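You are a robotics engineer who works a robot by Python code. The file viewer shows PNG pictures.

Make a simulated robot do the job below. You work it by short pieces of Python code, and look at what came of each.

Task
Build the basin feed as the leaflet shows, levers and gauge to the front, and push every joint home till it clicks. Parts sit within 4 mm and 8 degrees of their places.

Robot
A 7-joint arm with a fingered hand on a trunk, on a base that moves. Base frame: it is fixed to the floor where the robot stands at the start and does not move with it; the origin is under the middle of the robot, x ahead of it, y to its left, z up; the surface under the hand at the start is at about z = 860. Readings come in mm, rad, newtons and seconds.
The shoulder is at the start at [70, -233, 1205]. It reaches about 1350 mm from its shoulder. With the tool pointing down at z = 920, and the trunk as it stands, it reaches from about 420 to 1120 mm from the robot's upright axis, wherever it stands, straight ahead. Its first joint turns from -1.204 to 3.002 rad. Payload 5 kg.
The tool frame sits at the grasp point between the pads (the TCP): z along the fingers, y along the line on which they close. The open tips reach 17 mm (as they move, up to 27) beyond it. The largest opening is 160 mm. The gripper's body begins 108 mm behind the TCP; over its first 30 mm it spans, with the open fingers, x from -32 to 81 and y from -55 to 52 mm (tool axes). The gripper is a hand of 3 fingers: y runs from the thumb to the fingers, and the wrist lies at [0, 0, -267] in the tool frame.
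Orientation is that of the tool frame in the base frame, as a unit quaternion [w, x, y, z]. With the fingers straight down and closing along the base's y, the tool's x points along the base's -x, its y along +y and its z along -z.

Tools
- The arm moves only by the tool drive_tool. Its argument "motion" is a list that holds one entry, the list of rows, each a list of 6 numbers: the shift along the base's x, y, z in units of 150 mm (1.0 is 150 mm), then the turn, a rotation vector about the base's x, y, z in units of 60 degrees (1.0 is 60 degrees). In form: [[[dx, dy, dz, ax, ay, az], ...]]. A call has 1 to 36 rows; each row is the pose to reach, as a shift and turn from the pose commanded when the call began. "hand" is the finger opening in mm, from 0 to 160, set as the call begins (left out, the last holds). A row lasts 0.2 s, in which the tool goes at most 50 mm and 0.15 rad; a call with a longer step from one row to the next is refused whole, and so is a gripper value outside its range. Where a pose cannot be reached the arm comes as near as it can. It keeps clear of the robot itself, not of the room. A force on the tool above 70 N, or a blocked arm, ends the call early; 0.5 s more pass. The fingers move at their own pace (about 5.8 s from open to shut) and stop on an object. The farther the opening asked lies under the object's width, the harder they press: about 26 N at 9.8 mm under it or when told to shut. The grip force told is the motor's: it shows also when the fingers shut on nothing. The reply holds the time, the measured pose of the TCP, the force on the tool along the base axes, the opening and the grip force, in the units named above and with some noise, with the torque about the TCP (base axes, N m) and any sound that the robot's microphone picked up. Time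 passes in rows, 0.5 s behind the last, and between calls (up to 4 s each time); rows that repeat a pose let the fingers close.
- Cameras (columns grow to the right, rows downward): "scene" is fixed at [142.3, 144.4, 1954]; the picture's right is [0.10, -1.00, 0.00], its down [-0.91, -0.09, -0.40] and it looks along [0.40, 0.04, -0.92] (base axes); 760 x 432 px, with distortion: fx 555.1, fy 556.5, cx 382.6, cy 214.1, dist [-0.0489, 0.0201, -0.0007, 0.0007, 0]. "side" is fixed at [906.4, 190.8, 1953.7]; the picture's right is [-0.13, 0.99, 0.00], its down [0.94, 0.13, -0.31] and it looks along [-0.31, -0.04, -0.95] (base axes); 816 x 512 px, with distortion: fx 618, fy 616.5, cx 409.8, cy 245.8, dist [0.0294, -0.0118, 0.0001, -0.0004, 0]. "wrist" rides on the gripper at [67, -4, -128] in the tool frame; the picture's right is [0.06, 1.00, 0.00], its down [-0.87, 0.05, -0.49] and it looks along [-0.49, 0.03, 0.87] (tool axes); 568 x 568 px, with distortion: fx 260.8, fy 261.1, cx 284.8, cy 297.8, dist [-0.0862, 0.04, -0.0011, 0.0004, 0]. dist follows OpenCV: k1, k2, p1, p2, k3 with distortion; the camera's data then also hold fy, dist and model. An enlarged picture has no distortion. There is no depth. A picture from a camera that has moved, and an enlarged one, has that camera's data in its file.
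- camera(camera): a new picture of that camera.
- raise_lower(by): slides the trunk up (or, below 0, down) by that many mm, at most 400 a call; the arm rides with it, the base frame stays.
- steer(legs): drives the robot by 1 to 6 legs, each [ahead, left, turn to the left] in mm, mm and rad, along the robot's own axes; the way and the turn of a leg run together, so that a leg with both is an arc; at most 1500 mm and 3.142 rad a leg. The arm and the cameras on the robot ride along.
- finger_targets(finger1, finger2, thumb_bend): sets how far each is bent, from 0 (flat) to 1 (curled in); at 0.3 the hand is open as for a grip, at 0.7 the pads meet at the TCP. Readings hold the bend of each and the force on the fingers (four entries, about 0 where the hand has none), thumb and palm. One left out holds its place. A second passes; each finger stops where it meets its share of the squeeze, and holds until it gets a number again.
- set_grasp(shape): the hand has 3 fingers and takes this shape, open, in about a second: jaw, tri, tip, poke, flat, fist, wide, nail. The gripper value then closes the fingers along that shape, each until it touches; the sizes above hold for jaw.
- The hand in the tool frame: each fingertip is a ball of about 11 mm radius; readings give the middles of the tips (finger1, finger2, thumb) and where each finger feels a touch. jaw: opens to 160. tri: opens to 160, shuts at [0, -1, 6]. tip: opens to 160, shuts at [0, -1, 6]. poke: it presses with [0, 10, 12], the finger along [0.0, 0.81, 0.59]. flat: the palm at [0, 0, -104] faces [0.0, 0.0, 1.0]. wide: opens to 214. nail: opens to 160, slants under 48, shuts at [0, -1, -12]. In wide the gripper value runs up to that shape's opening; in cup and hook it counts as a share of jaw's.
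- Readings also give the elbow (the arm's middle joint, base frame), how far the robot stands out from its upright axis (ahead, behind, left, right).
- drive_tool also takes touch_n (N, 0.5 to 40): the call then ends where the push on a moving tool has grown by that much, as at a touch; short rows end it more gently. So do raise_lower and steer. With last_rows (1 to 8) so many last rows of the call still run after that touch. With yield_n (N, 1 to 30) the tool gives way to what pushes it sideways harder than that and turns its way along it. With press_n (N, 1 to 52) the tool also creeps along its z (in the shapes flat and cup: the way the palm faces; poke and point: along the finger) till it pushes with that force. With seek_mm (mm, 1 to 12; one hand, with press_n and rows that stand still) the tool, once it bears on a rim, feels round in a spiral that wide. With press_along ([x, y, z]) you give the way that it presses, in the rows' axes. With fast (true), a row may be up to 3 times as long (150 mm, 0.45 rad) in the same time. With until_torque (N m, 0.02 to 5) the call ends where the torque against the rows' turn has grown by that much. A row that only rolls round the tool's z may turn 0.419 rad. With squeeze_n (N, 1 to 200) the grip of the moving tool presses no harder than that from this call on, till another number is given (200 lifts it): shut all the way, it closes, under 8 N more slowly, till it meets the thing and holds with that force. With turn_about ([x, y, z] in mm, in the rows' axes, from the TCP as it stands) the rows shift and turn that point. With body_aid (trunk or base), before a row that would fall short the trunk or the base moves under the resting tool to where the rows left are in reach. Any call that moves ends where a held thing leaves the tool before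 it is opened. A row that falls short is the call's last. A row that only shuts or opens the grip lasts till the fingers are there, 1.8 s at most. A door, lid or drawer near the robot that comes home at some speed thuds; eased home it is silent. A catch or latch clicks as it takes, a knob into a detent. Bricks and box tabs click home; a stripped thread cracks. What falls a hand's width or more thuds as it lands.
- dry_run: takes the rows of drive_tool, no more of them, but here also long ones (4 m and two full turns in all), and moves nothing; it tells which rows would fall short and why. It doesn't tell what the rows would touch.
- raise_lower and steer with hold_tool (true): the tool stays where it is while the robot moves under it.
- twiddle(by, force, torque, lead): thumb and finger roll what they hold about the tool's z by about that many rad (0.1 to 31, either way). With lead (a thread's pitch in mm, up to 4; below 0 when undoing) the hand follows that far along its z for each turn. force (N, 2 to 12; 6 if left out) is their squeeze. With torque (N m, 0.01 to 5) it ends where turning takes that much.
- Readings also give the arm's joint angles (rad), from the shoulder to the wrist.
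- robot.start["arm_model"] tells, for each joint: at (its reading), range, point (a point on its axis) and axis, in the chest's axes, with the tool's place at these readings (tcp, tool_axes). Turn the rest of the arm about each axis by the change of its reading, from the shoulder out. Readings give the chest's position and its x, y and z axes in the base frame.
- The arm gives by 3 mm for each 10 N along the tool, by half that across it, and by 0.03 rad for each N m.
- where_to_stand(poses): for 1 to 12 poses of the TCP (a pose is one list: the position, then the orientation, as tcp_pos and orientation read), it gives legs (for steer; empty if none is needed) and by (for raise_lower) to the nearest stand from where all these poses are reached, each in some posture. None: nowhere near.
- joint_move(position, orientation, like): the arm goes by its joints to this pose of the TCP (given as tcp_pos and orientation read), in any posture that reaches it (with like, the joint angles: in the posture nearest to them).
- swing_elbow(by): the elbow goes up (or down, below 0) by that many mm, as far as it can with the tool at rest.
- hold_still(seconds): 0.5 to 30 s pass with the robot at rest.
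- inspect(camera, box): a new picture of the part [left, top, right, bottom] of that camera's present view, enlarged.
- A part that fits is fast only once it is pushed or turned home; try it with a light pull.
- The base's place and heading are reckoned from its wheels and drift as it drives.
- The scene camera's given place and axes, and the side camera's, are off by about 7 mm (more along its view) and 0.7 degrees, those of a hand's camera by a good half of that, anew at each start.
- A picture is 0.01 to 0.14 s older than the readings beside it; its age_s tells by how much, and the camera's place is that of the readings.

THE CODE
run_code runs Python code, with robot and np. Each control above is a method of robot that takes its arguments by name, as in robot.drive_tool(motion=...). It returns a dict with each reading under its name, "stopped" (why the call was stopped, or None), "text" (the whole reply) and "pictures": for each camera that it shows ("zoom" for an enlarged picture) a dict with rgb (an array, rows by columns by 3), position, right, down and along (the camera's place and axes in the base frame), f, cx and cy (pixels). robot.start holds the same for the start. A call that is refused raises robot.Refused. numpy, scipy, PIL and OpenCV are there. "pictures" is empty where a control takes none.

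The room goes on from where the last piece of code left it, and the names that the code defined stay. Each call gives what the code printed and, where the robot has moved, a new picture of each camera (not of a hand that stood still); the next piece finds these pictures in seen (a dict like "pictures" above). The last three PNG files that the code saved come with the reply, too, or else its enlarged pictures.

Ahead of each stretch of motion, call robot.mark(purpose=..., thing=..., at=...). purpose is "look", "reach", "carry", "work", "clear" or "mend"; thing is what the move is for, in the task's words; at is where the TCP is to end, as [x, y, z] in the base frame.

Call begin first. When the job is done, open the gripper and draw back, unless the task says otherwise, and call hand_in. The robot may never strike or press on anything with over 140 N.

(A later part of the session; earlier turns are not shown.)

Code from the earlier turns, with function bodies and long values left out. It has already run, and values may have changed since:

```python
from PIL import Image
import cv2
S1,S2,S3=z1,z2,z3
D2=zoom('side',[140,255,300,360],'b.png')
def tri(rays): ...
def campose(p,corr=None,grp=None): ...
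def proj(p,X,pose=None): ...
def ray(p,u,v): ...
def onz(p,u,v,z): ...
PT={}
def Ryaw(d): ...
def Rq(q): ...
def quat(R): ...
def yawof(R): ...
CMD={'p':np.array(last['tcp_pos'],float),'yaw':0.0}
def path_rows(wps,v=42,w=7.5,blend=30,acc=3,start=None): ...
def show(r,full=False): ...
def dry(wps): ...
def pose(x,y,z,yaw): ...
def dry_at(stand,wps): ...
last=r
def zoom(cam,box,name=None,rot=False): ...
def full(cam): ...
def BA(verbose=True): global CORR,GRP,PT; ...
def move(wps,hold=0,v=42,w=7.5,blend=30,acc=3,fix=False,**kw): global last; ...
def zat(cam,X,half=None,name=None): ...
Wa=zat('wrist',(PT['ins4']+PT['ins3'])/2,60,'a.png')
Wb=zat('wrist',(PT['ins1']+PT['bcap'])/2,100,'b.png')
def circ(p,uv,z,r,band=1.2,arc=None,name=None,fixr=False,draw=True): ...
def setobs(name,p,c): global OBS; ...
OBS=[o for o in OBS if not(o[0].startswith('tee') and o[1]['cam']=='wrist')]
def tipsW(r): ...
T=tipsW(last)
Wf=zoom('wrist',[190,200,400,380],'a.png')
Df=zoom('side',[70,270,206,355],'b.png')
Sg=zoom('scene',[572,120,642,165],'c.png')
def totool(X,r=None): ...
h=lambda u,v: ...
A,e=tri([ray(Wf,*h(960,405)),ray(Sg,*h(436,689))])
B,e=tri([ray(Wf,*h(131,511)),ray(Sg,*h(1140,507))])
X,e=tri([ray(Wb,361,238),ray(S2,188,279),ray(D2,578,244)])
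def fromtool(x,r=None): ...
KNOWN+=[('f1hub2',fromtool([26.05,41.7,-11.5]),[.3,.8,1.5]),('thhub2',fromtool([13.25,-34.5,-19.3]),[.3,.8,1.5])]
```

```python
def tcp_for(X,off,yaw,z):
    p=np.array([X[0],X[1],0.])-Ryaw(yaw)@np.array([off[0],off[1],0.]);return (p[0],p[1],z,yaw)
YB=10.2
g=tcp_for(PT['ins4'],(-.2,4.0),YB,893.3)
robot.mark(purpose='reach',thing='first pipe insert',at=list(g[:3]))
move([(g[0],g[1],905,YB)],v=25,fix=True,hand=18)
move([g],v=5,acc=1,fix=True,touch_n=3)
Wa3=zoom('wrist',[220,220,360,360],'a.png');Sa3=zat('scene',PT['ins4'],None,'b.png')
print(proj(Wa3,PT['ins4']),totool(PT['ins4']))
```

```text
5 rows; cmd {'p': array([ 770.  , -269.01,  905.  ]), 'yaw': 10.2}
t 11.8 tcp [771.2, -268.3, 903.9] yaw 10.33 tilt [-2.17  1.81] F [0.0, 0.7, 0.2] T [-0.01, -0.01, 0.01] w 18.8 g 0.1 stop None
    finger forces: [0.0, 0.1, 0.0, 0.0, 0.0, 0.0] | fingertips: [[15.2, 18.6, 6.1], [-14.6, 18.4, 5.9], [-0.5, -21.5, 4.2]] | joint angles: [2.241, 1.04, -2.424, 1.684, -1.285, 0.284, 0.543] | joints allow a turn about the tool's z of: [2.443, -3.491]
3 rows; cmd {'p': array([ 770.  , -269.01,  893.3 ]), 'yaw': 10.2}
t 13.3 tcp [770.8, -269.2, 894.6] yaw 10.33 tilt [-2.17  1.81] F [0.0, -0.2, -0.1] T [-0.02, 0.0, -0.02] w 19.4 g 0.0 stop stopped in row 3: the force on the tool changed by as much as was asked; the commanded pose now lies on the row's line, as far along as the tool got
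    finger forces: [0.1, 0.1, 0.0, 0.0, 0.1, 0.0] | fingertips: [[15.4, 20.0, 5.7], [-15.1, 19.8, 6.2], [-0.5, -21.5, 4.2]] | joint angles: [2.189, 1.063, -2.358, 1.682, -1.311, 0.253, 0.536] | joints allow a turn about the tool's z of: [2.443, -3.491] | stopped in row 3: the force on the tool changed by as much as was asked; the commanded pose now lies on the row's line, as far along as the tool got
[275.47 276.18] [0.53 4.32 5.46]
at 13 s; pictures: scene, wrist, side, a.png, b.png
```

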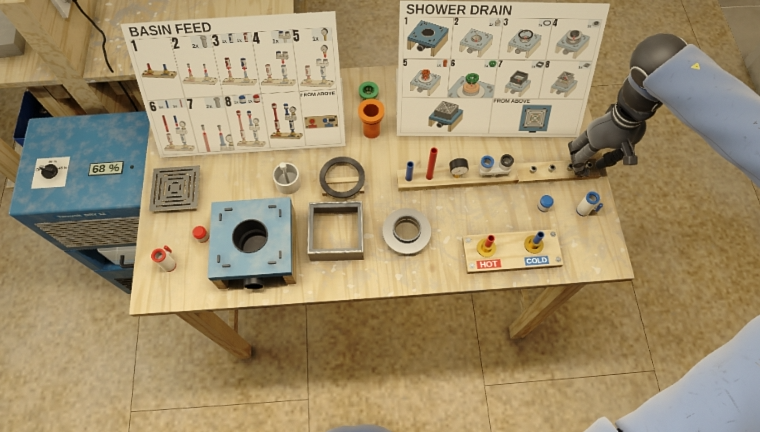

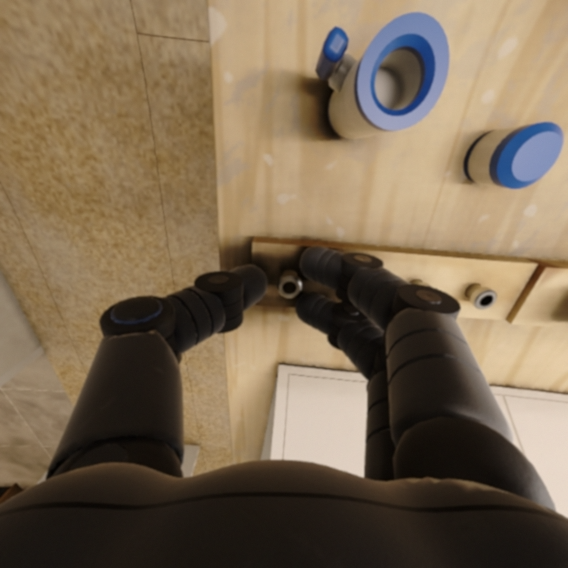

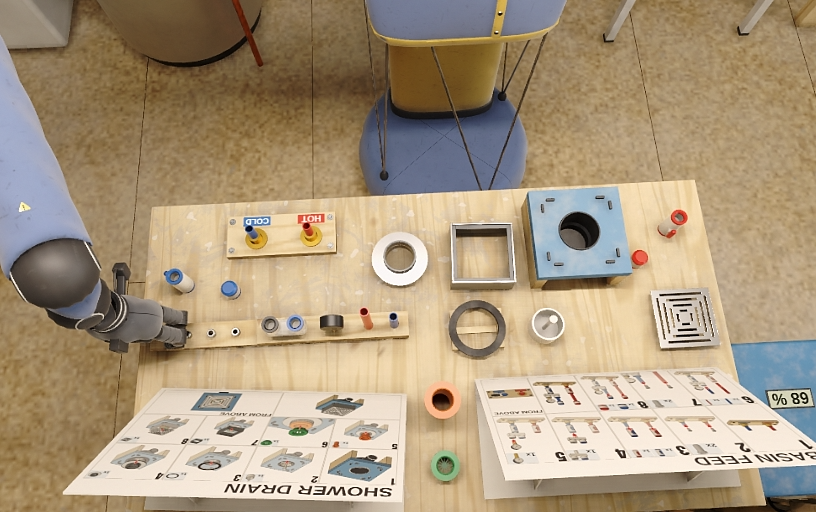

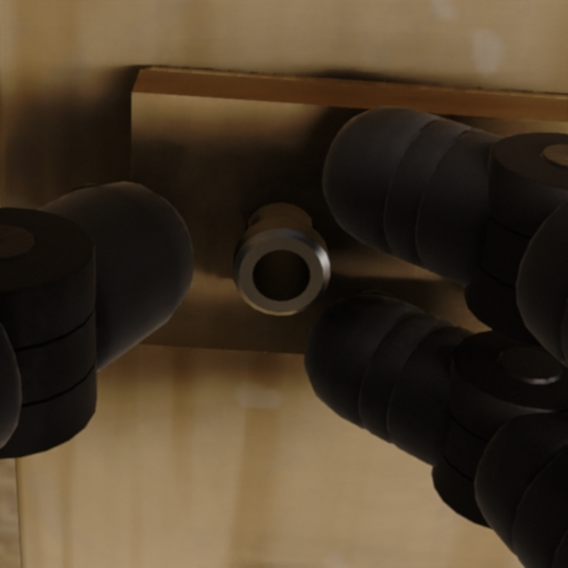

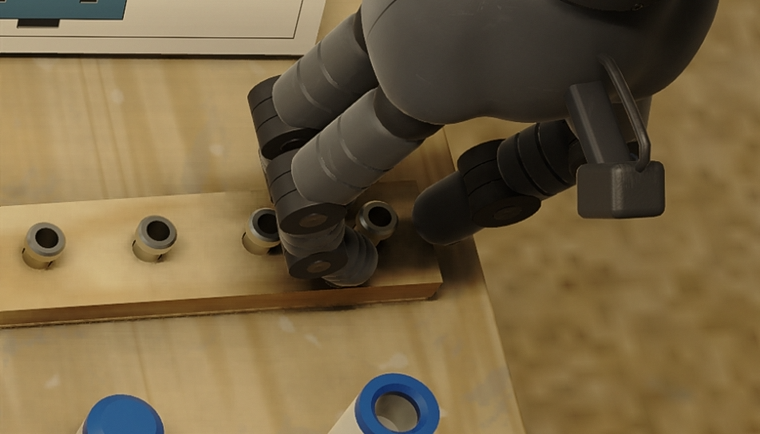

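```python
def auto(p,n,r,band=1.0,arc=None,keep=True,uv=None):
    C,r_,c=circ(p,PT[n] if uv is None else uv,PT[n][2],r,band,arc=arc,name=n)
    if keep: setobs(n,p,c)
    return C
auto(Wa3,'ins4',4.2,.8,uv=(281,275))
Wb3=zat('wrist',PT['bvalve'],70);auto(Wb3,'bvalve',10,1.5)
Wc3=zoom('wrist',[440,105,568,233],'a.png');auto(Wc3,'bcap',10.5,1.3)
Wd3=zat('wrist',PT['ins2'],47,'b.png');auto(Wd3,'ins2',4.2,1.0)
BA(['ins4','ins3','ins2','hot','cold','rackc','splat'])
print(totool(PT['ins4']),totool(onz(Wa3,281,275,PT['ins4'][2])))
Image.fromarray(np.hstack([Wc3['ov'],Wd3['ov']])).save('a.png')
```

```text
ins4 wrist C [ 769.15 -264.29  889.15] r 4.25 uv [280.89 275.33] mad 0.02
bvalve wrist C [ 671.42 -253.82  925.22] r 9.88 uv [294.07 280.9 ] mad 0.01
bcap wrist C [ 672.46 -169.34  891.27] r 9.96 uv [426.76 234.06] mad 0.03
ins2 wrist C [ 753.43 -182.56  889.07] r 3.61 uv [281.02 273.78] mad 0.17
rms 0.588822470307898 {'scene': array([ 1.72,  2.72, -4.56, -3.47,  8.15, -7.49]), 'side': array([-3.73, -0.68,  1.03,  5.36, -0.14,  9.5 ]), 'wrist': array([ 0.42, -0.81, -6.67,  1.97, -2.4 , -7.64])}
  big bcap wrist 0 [0.67 2.5 ]
  big rack_nl wrist 0 [-0.13  2.31]
  big bcap wrist 1 [0.91 2.54]
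  big rackc scene None [ 0.42 -2.19]
{0: array([-3.71,  2.13,  1.46,  3.18, -3.72,  3.18]), 1: array([ 0.09,  0.03,  0.  ,  1.72, -0.33, -2.16]), 2: array([ 0.55, -0.33,  0.43, -1.64, -1.07, -0.11]), 4: array([-0.66,  0.24, -0.53,  0.06,  1.29,  1.16])}
cold [ 572.83 -141.33  934.97] [0.45 0.72 1.15]
hot [555.14 -42.86 935.  ] [0.55 0.74 1.15]
ins2 [ 754.25 -182.2   889.09] [0.43 0.58 1.13]
ins3 [ 761.95 -223.61  889.14] [0.42 0.6  1.14]
ins4 [ 769.56 -264.92  889.2 ] [0.38 0.58 1.14]
rackc [ 752.1  -292.28  875.19] [0.41 0.61 1.27]
splat [ 691.36 -123.67  858.52] [0.53 0.64 1.19]
[0.44 4.42 5.41] [0.34 4.41 5.41]
at 13 s; pictures: b.png, a.png
```

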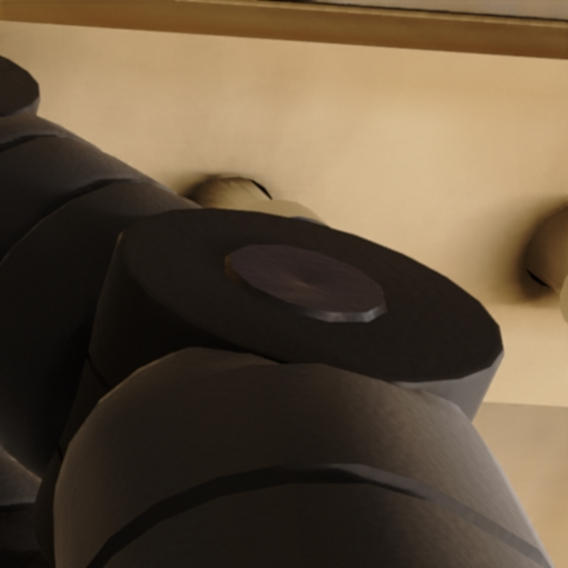

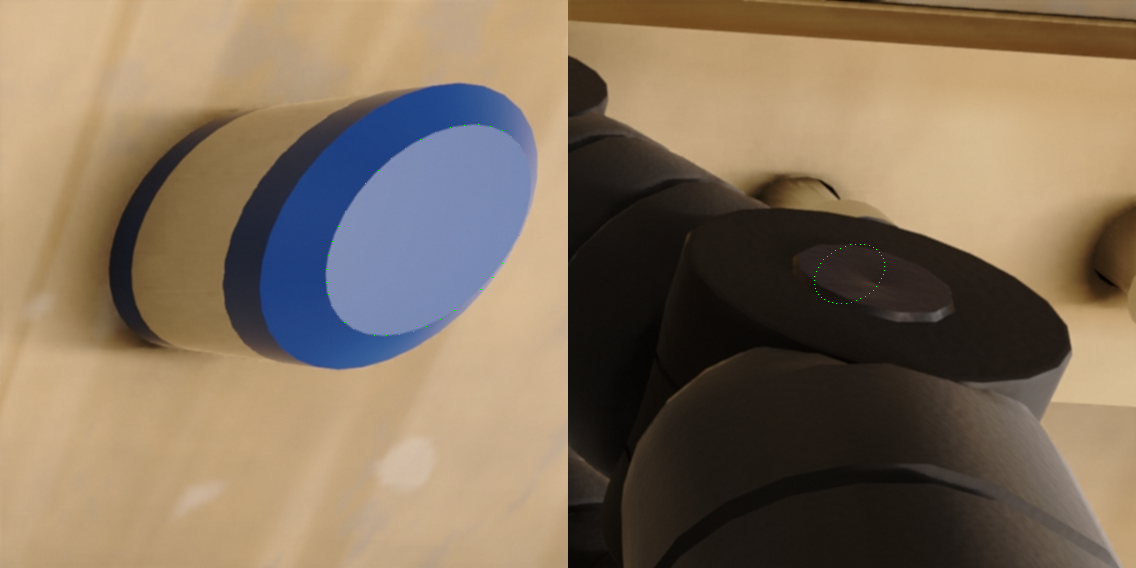

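```python
OBS=[o for o in OBS if o[1] is not Wd3 and not(o[0]=='bcap' and o[1].get('grp') in(0,1)) and o[0] not in('rack_nl',)]
Wd3=zat('wrist',PT['ins1'],47);auto(Wd3,'ins1',6.15,.7);auto(Wb,'bcap',10,.6);auto(Wb,'ins1',6.15,.6);auto(Wb,'ins2',6.15,.6)
BA(['ins4','ins3','ins2','hot','cold','rackc','splat'])
move([],hold=3,hand=0,squeeze_n=7)
Wa4=zoom('wrist',[220,220,360,360],'a.png');Sa4=zat('scene',PT['ins4'],None,'b.png')
```

```text
ins1 wrist C [ 747.5  -140.43  889.09] r 6.33 uv [286.33 286.94] mad 0.02
bcap wrist C [ 672.35 -169.46  891.27] r 10.02 uv [324.24 131.12] mad 0.02
ins1 wrist C [ 747.09 -141.25  889.09] r 6.25 uv [269.31 419.29] mad 0.02
ins2 wrist C [ 754.44 -182.48  889.09] r 6.18 uv [138.9  410.99] mad 0.05
rms 0.4791597254198686 {'scene': array([ 1.96,  3.35, -4.33, -2.95,  8.04, -7.62]), 'side': array([-3.9 , -0.26,  1.28,  5.72, -0.11,  9.54]), 'wrist': array([ 0.54, -0.92, -6.44,  1.85, -2.9 , -8.16])}
  big rackc scene None [ 0.4  -2.17]
{0: array([-3.73,  2.26,  1.52,  3.84, -3.7 ,  3.41]), 1: array([ 0.04,  0.07, -0.05,  2.  , -0.26, -1.86]), 2: array([ 0.36, -0.14,  0.29, -1.2 , -0.13,  0.65]), 4: array([-0.36,  0.03, -0.31, -0.47,  0.19,  0.14])}
cold [ 572.81 -141.4   935.  ] [0.44 0.72 1.15]
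hot [555.13 -42.95 935.02] [0.55 0.74 1.15]
ins2 [ 754.49 -182.32  889.15] [0.43 0.59 1.13]
ins3 [ 761.91 -223.66  889.18] [0.42 0.6  1.14]
ins4 [ 769.42 -264.88  889.26] [0.38 0.58 1.13]
rackc [ 752.08 -292.22  875.35] [0.41 0.6  1.26]
splat [ 691.38 -123.69  858.65] [0.53 0.64 1.18]
3 rows; cmd {'p': array([ 770.  , -269.01,  893.3 ]), 'yaw': 10.2}
t 15.0 tcp [770.8, -269.2, 894.6] yaw 10.33 tilt [-2.17  1.81] F [-0.3, -0.3, -0.4] T [0.0, 0.02, 0.0] w 3.3 g 7.3 stop None
    mean force: [0.08, -0.05, 0.24] | finger forces: [3.1, 3.3, 0.1, 0.0, 3.9, 0.0] | fingertips: [[14.6, 6.3, 5.3], [-15.1, 7.8, 5.4], [0.8, -13.1, 4.4]] | touch: [[6.7, 4.2, 5.8], [-7.2, 6.5, 6.0], [1.0, -4.0, 4.8]] | joint angles: [2.19, 1.063, -2.358, 1.684, -1.311, 0.253, 0.536] | joints allow a turn about the tool's z of: [2.443, -3.491]
at 15 s; pictures: scene, wrist, side, a.png, b.png
```

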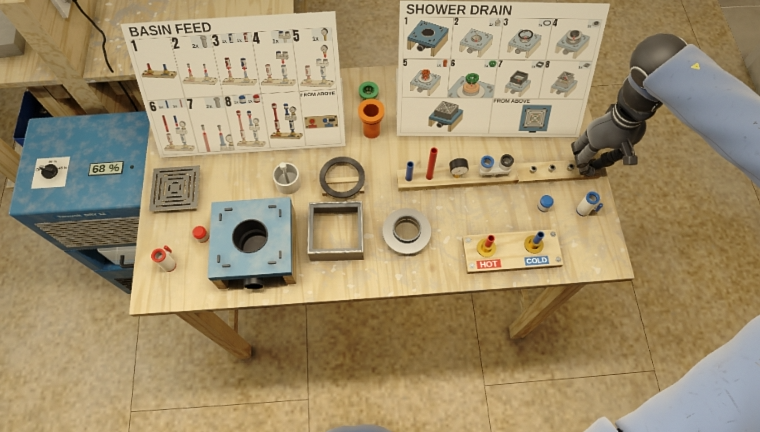

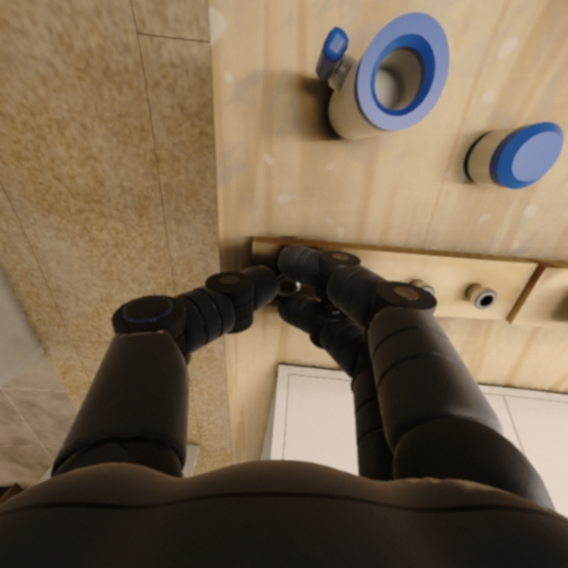

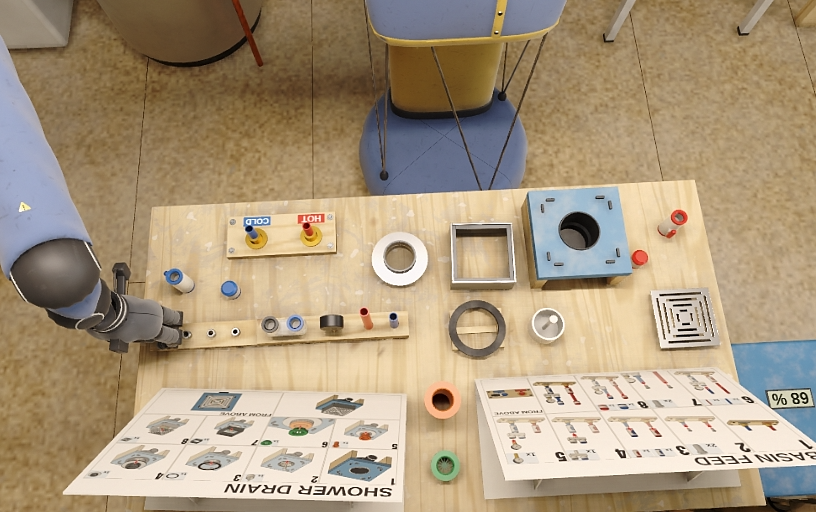

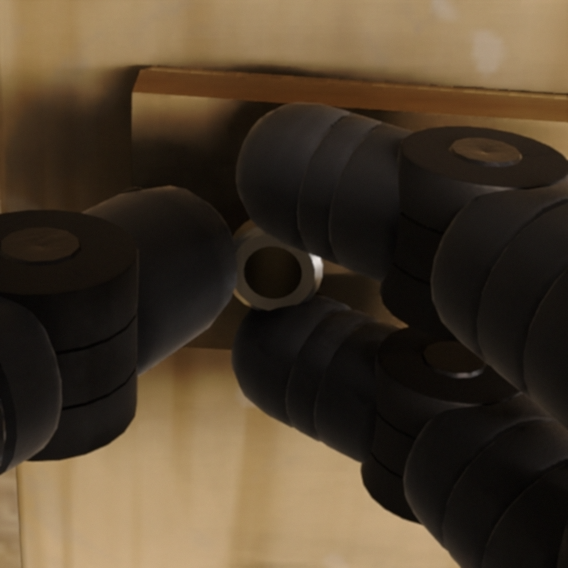

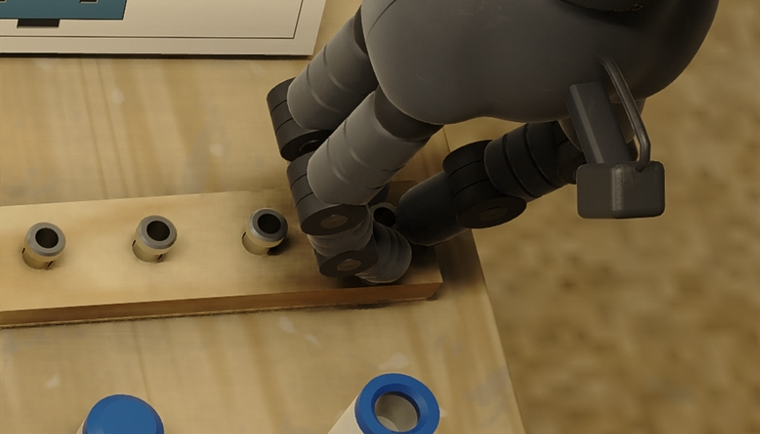

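```python
g=tcp_for(PT['hot'],(0.3,3.2),YB,943)
robot.mark(purpose='carry',thing='pipe insert for the hot stub',at=list(g[:3]))
CMD['p']=np.array(last['tcp_pos']);p=CMD['p']
move([(p[0],p[1],p[2]+26,YB)],v=8,acc=2)
def bright(p,nm,s=1):
    g=(255*(p.get('ov',p['rgb'])/255.)**.6).astype(np.uint8)
    Image.fromarray(g).resize((g.shape[1]*s,g.shape[0]*s),Image.BICUBIC).save(nm)
Wa5=zoom('wrist',[242,236,336,330]);Sa5=zat('scene',fromtool([0,3,15]),22)
bright(Wa5,'a.png');bright(Sa5,'b.png')
```

```text
5 rows; cmd {'p': array([ 770.8, -269.2,  920.6]), 'yaw': 10.2}
t 16.5 tcp [770.4, -268.2, 919.3] yaw 10.33 tilt [-2.17  1.81] F [0.4, 0.2, 0.0] T [0.04, 0.02, -0.03] w 3.3 g 7.1 stop None
    finger forces: [3.3, 3.2, 0.0, 0.0, 3.8, 0.0] | fingertips: [[14.6, 6.3, 5.3], [-15.0, 7.4, 5.8], [0.8, -13.1, 4.4]] | touch: [[6.5, 3.9, 4.9], [-7.3, 5.9, 6.2], [0.4, -4.3, 5.2]] | joint angles: [2.217, 1.063, -2.342, 1.679, -1.351, 0.271, 0.525] | joints allow a turn about the tool's z of: [2.443, -3.491]
at 16 s; pictures: scene, wrist, side, a.png, b.png
```

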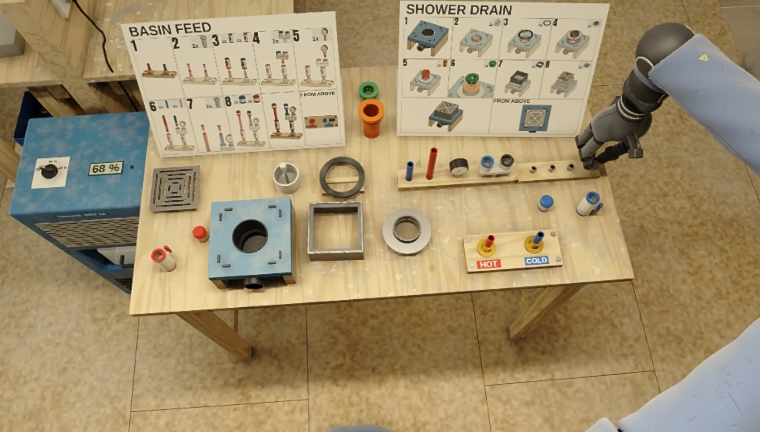

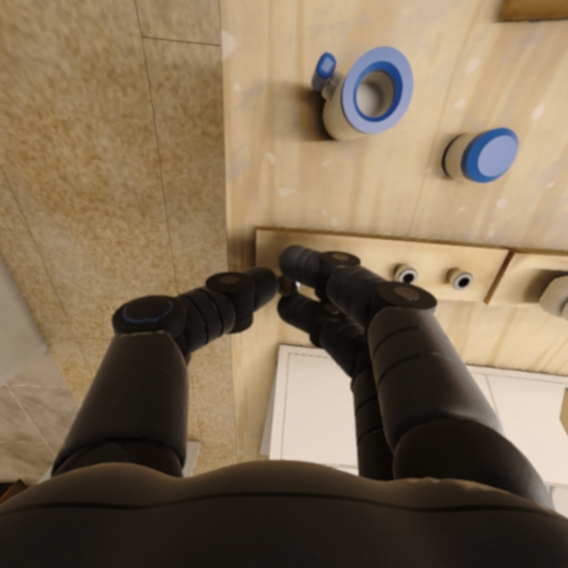

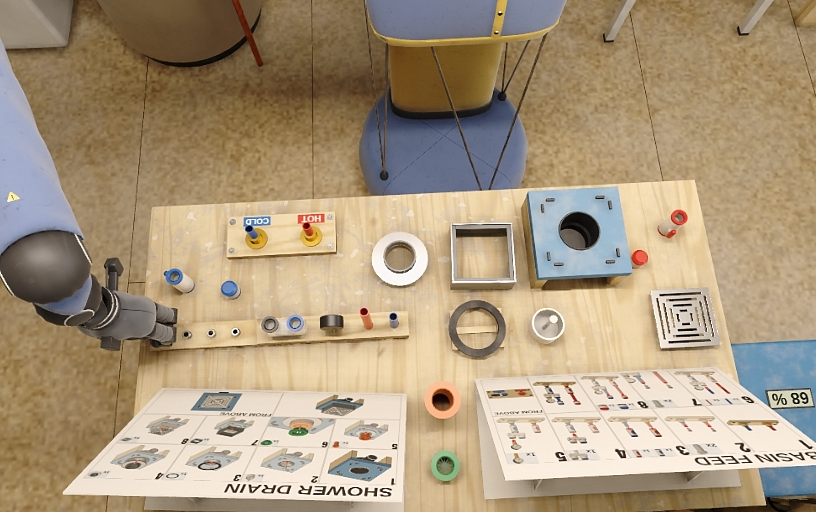

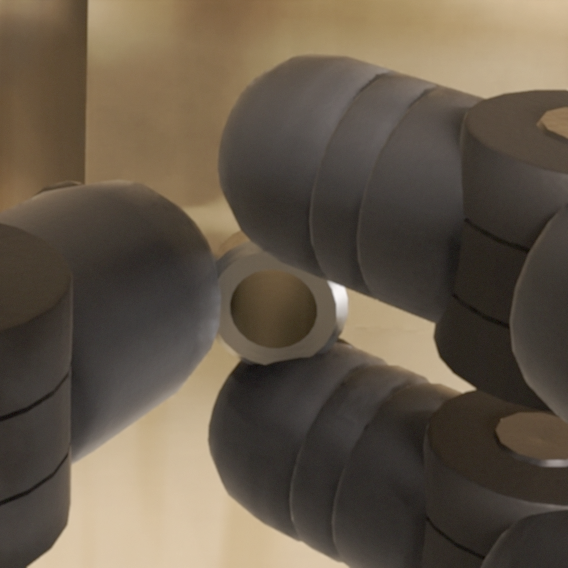

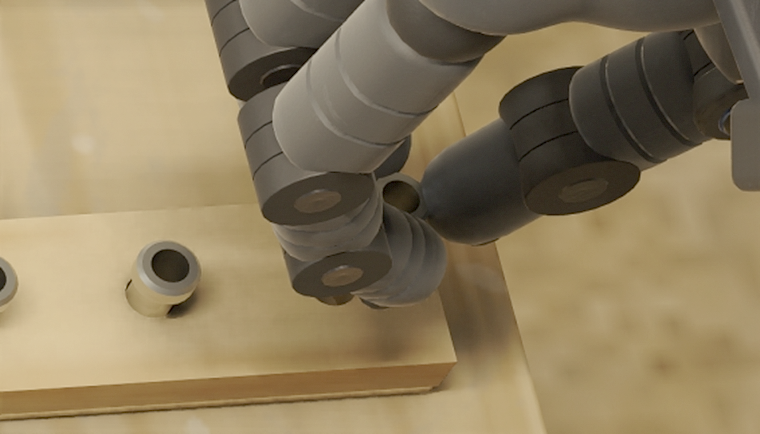

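```python
def ring(p,C,r,ax=(0,0,1),col=(0,255,0),n=48):
    ax=np.array(ax,float);ax/=np.linalg.norm(ax);a=np.cross(ax,[0,1,0.01]);a/=np.linalg.norm(a);b=np.cross(ax,a)
    ov=p.setdefault('ov',p['rgb'].copy())
    th=np.linspace(0,2*np.pi,n,endpoint=False)
    for q in proj(p,np.array(C)+r*(np.outer(np.cos(th),a)+np.outer(np.sin(th),b))): cv2.circle(ov,(int(round(q[0])),int(round(q[1]))),0,col,-1)
C,_,_=circ(Wa5,(274,307),last['tcp_pos'][2]-5.4,4.25,.6);print(totool(C))
p=CMD['p']
move([(p[0],p[1],985,YB),(g[0],g[1],985,YB),(g[0],g[1],975,YB)],v=36,blend=50,fix=True)
Wa6=zoom('wrist',[242,226,336,320]);Sa6=zat('scene',PT['hot']+[0,0,15],22);Da6=zat('side',PT['hot']+[0,0,15],22)
C,_,_=circ(Wa6,fromtool([0.3,3.2,5.4]),last['tcp_pos'][2]-5.4,4.25,.8);print(totool(C))
for q in (Wa6,Sa6,Da6):
    ring(q,C,6.2);ring(q,C-[0,0,22],5.3,col=(255,255,0));ring(q,PT['hot'],7.5,col=(0,255,255))
bright(Wa6,'a.png',2);bright(Sa6,'b.png',2);bright(Da6,'c.png',2)
```

```text
None wrist C [ 770.52 -267.08  913.9 ] r 4.37 uv [273.19 309.09] mad 0.07
[-0.33  1.07  5.4 ]
13 rows; cmd {'p': array([555.99, -46.04, 975.  ]), 'yaw': 10.2}
t 17.9 tcp [733.2, -230.4, 985.0] yaw 10.33 tilt [ 2.71 -7.79] F [0.3, 0.2, 0.7] T [0.01, 0.0, 0.02] w 0.0 g 6.1 stop stopped in row 5: the held thing left the tool; the commanded pose is now the measured one
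    finger forces: [0.0, 0.1, 0.0, 0.0, 0.0, 0.0] | fingertips: [[15.2, 6.0, 5.5], [-14.7, 6.6, 5.8], [0.1, -10.4, 5.0]] | joint angles: [2.32, 1.065, -2.307, 1.803, -1.442, 0.302, 0.625] | joints allow a turn about the tool's z of: [2.269, -3.665] | stopped in row 5: the held thing left the tool; the commanded pose is now the measured one
None wrist C [ 731.71 -227.77  979.6 ] r 3.57 uv [273.81 370.09] mad 0.12
[1.   2.9  5.38]
at 18 s; pictures: scene, wrist, side, a.png, b.png, c.png
```

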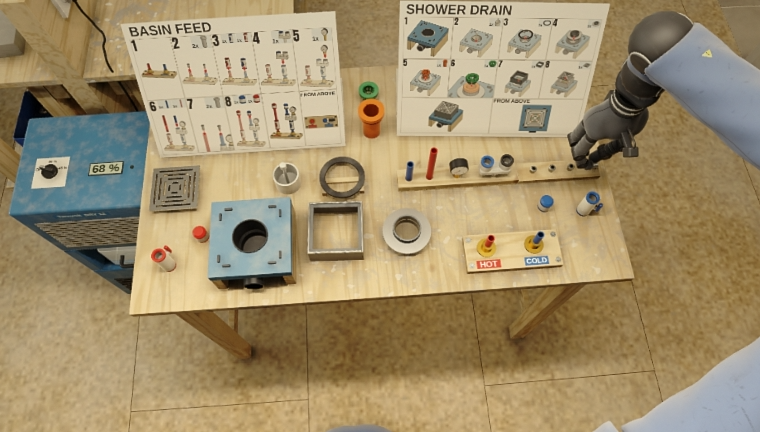

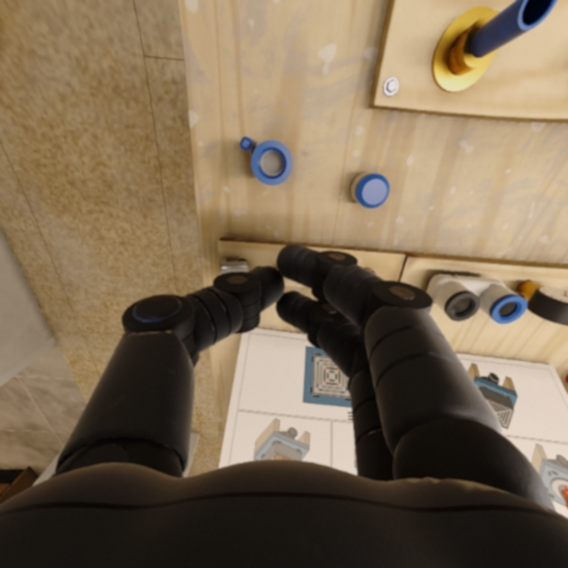

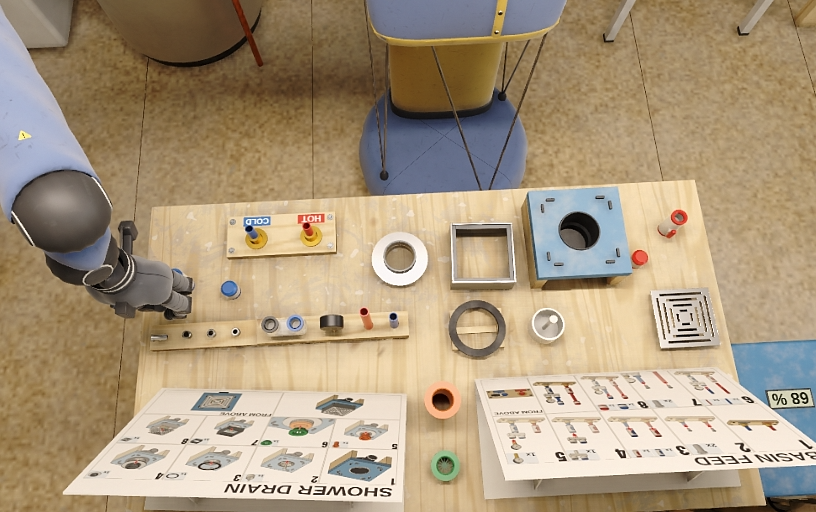

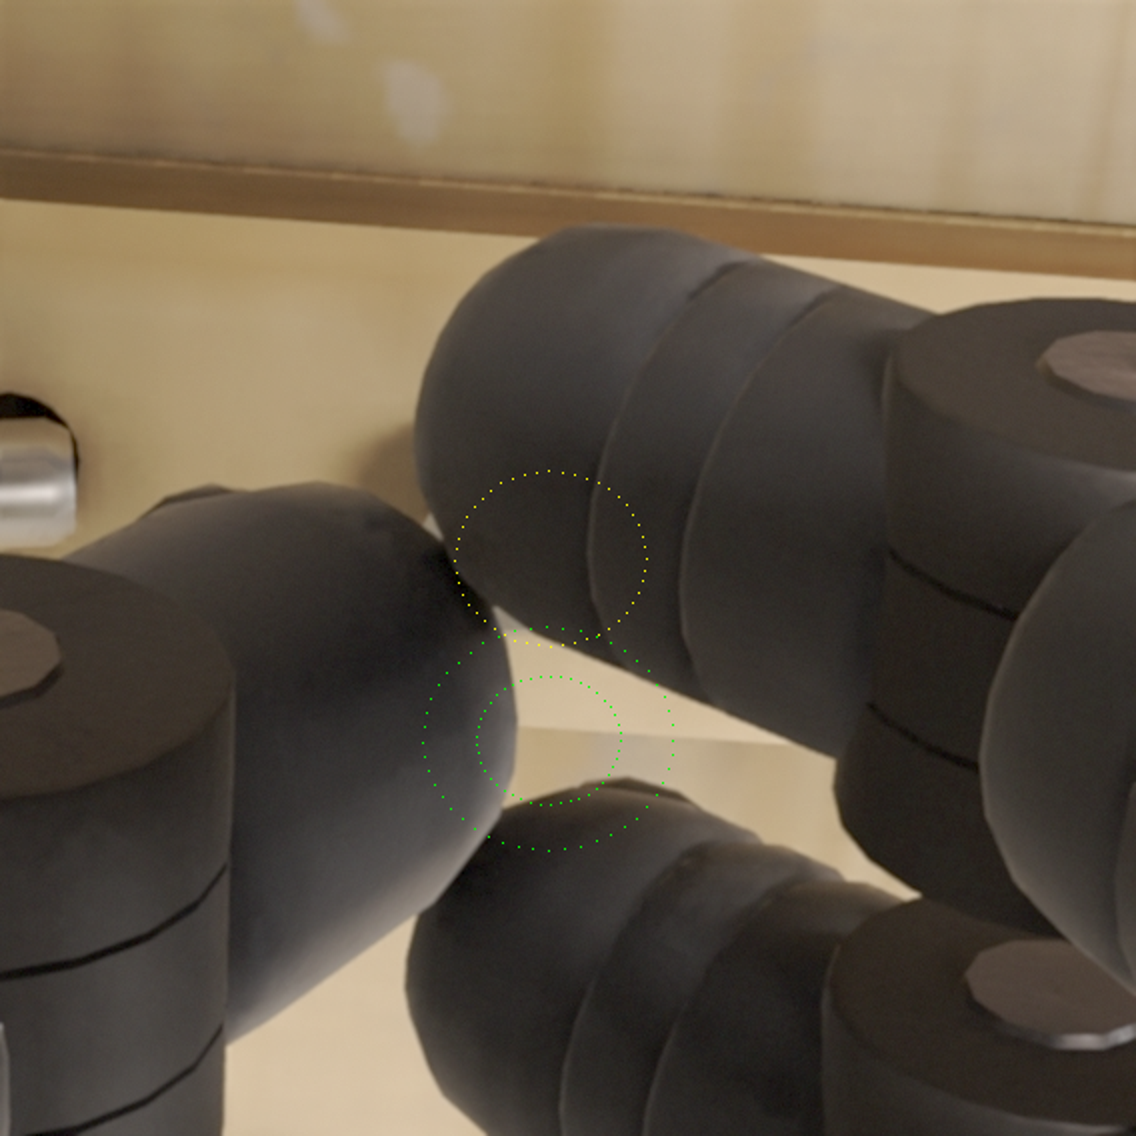

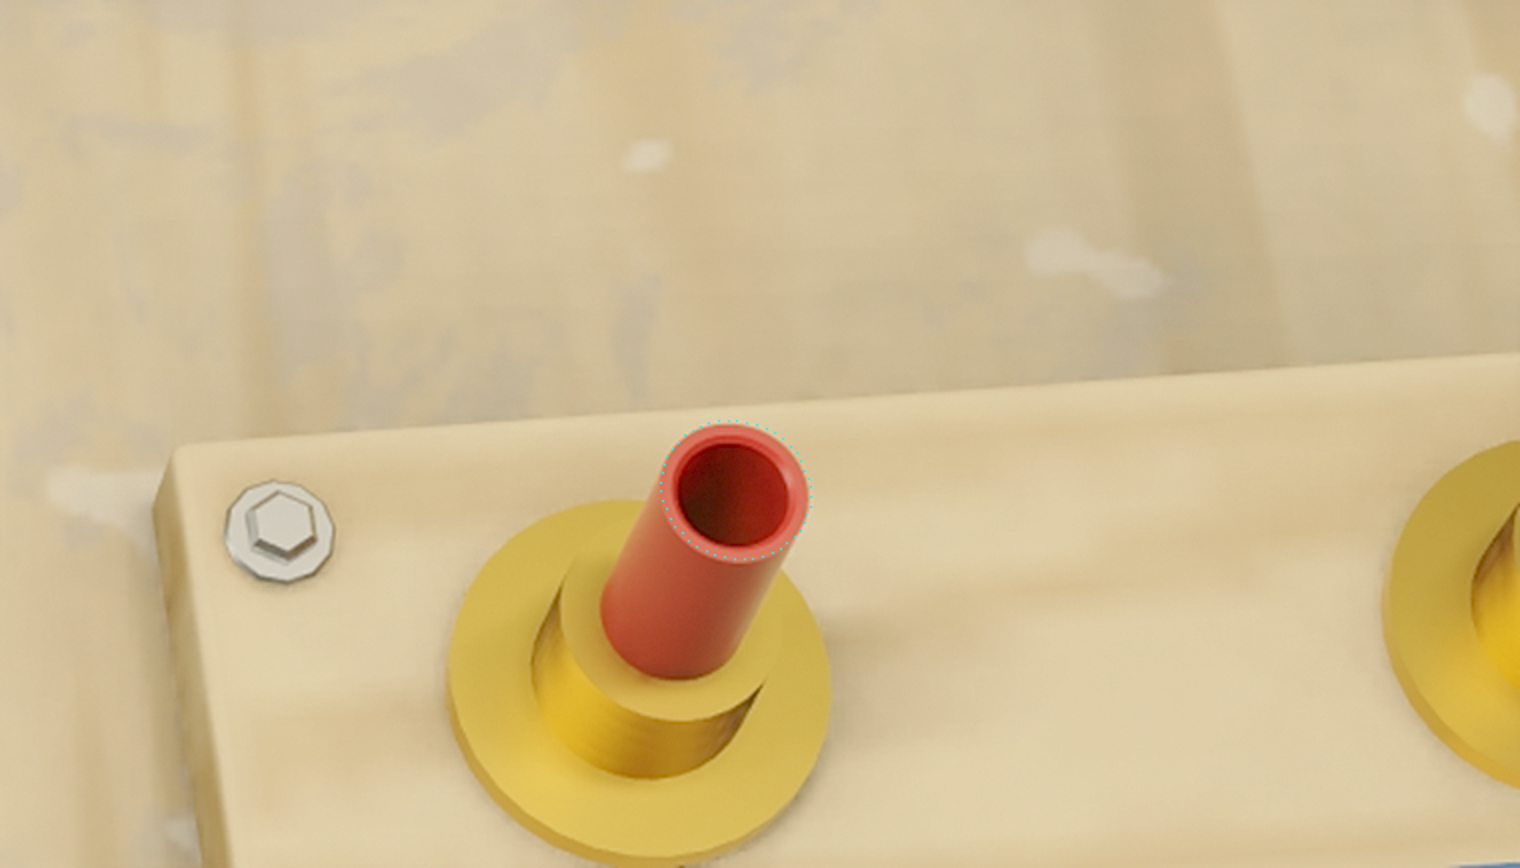

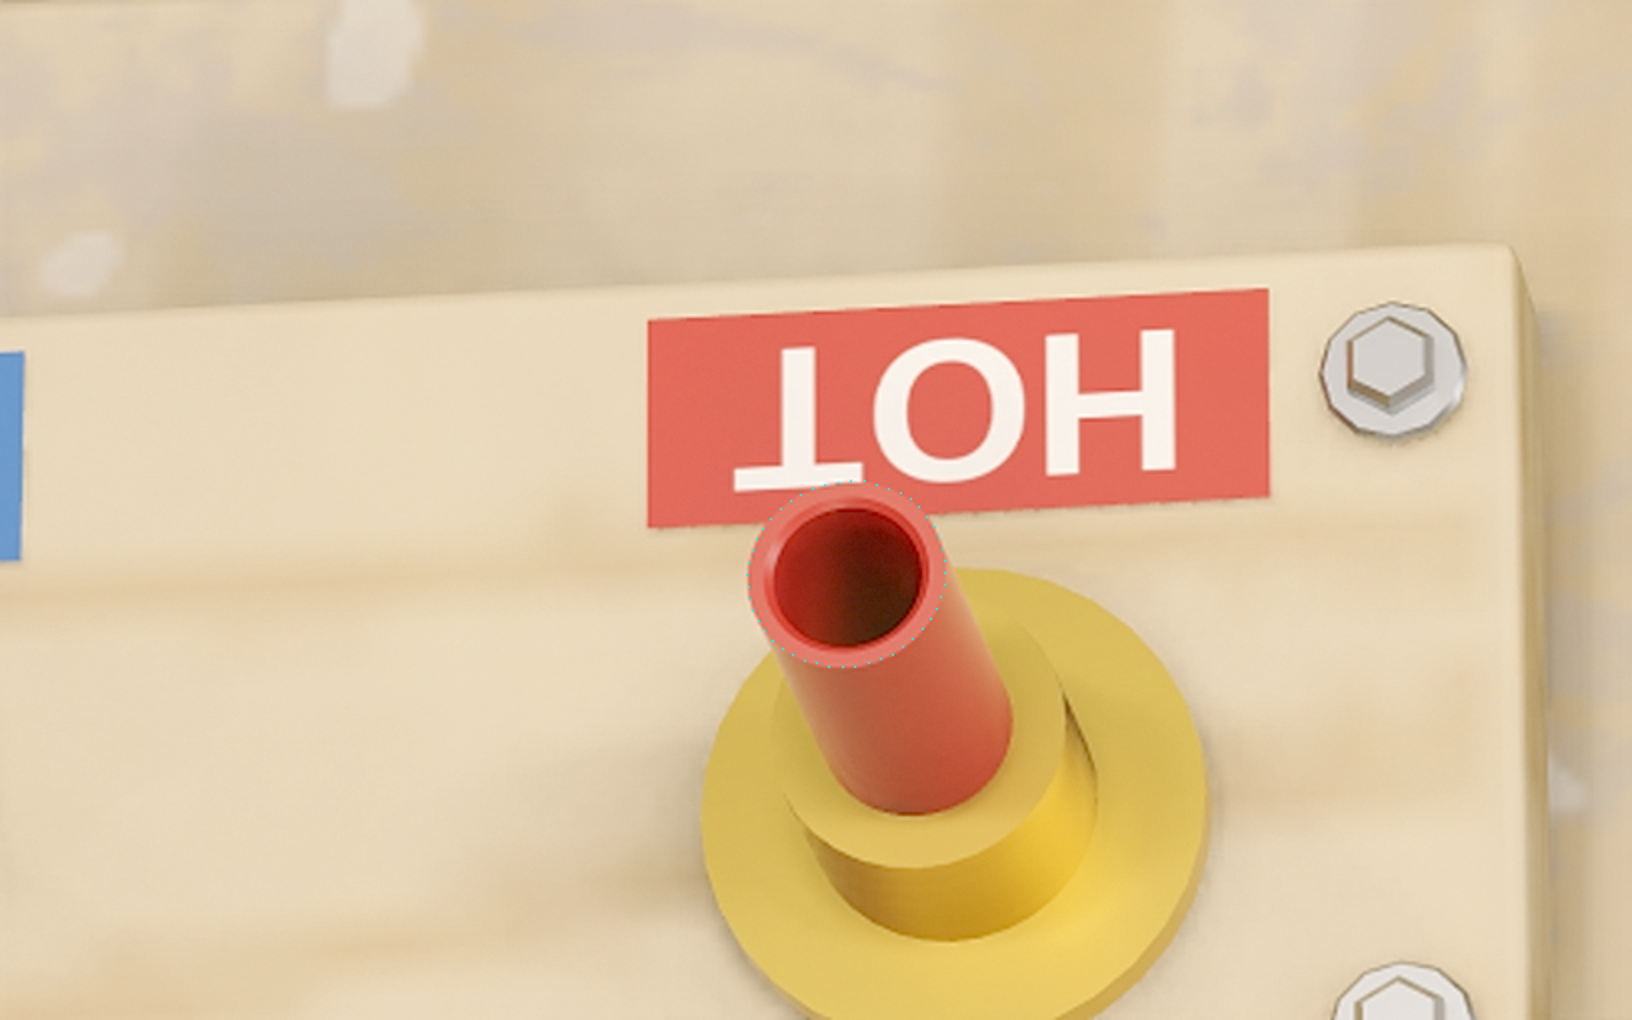

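```python
I=PT['ins4']-[0,5,8]
Da7=zat('side',I,22);Wa7=zat('wrist',I,47);Sa7=zat('scene',I,22)
bright(Da7,'a.png',2);bright(Wa7,'b.png',2);bright(Sa7,'c.png',1)
```

```text
at 18 s; pictures: a.png, b.png, c.png
```

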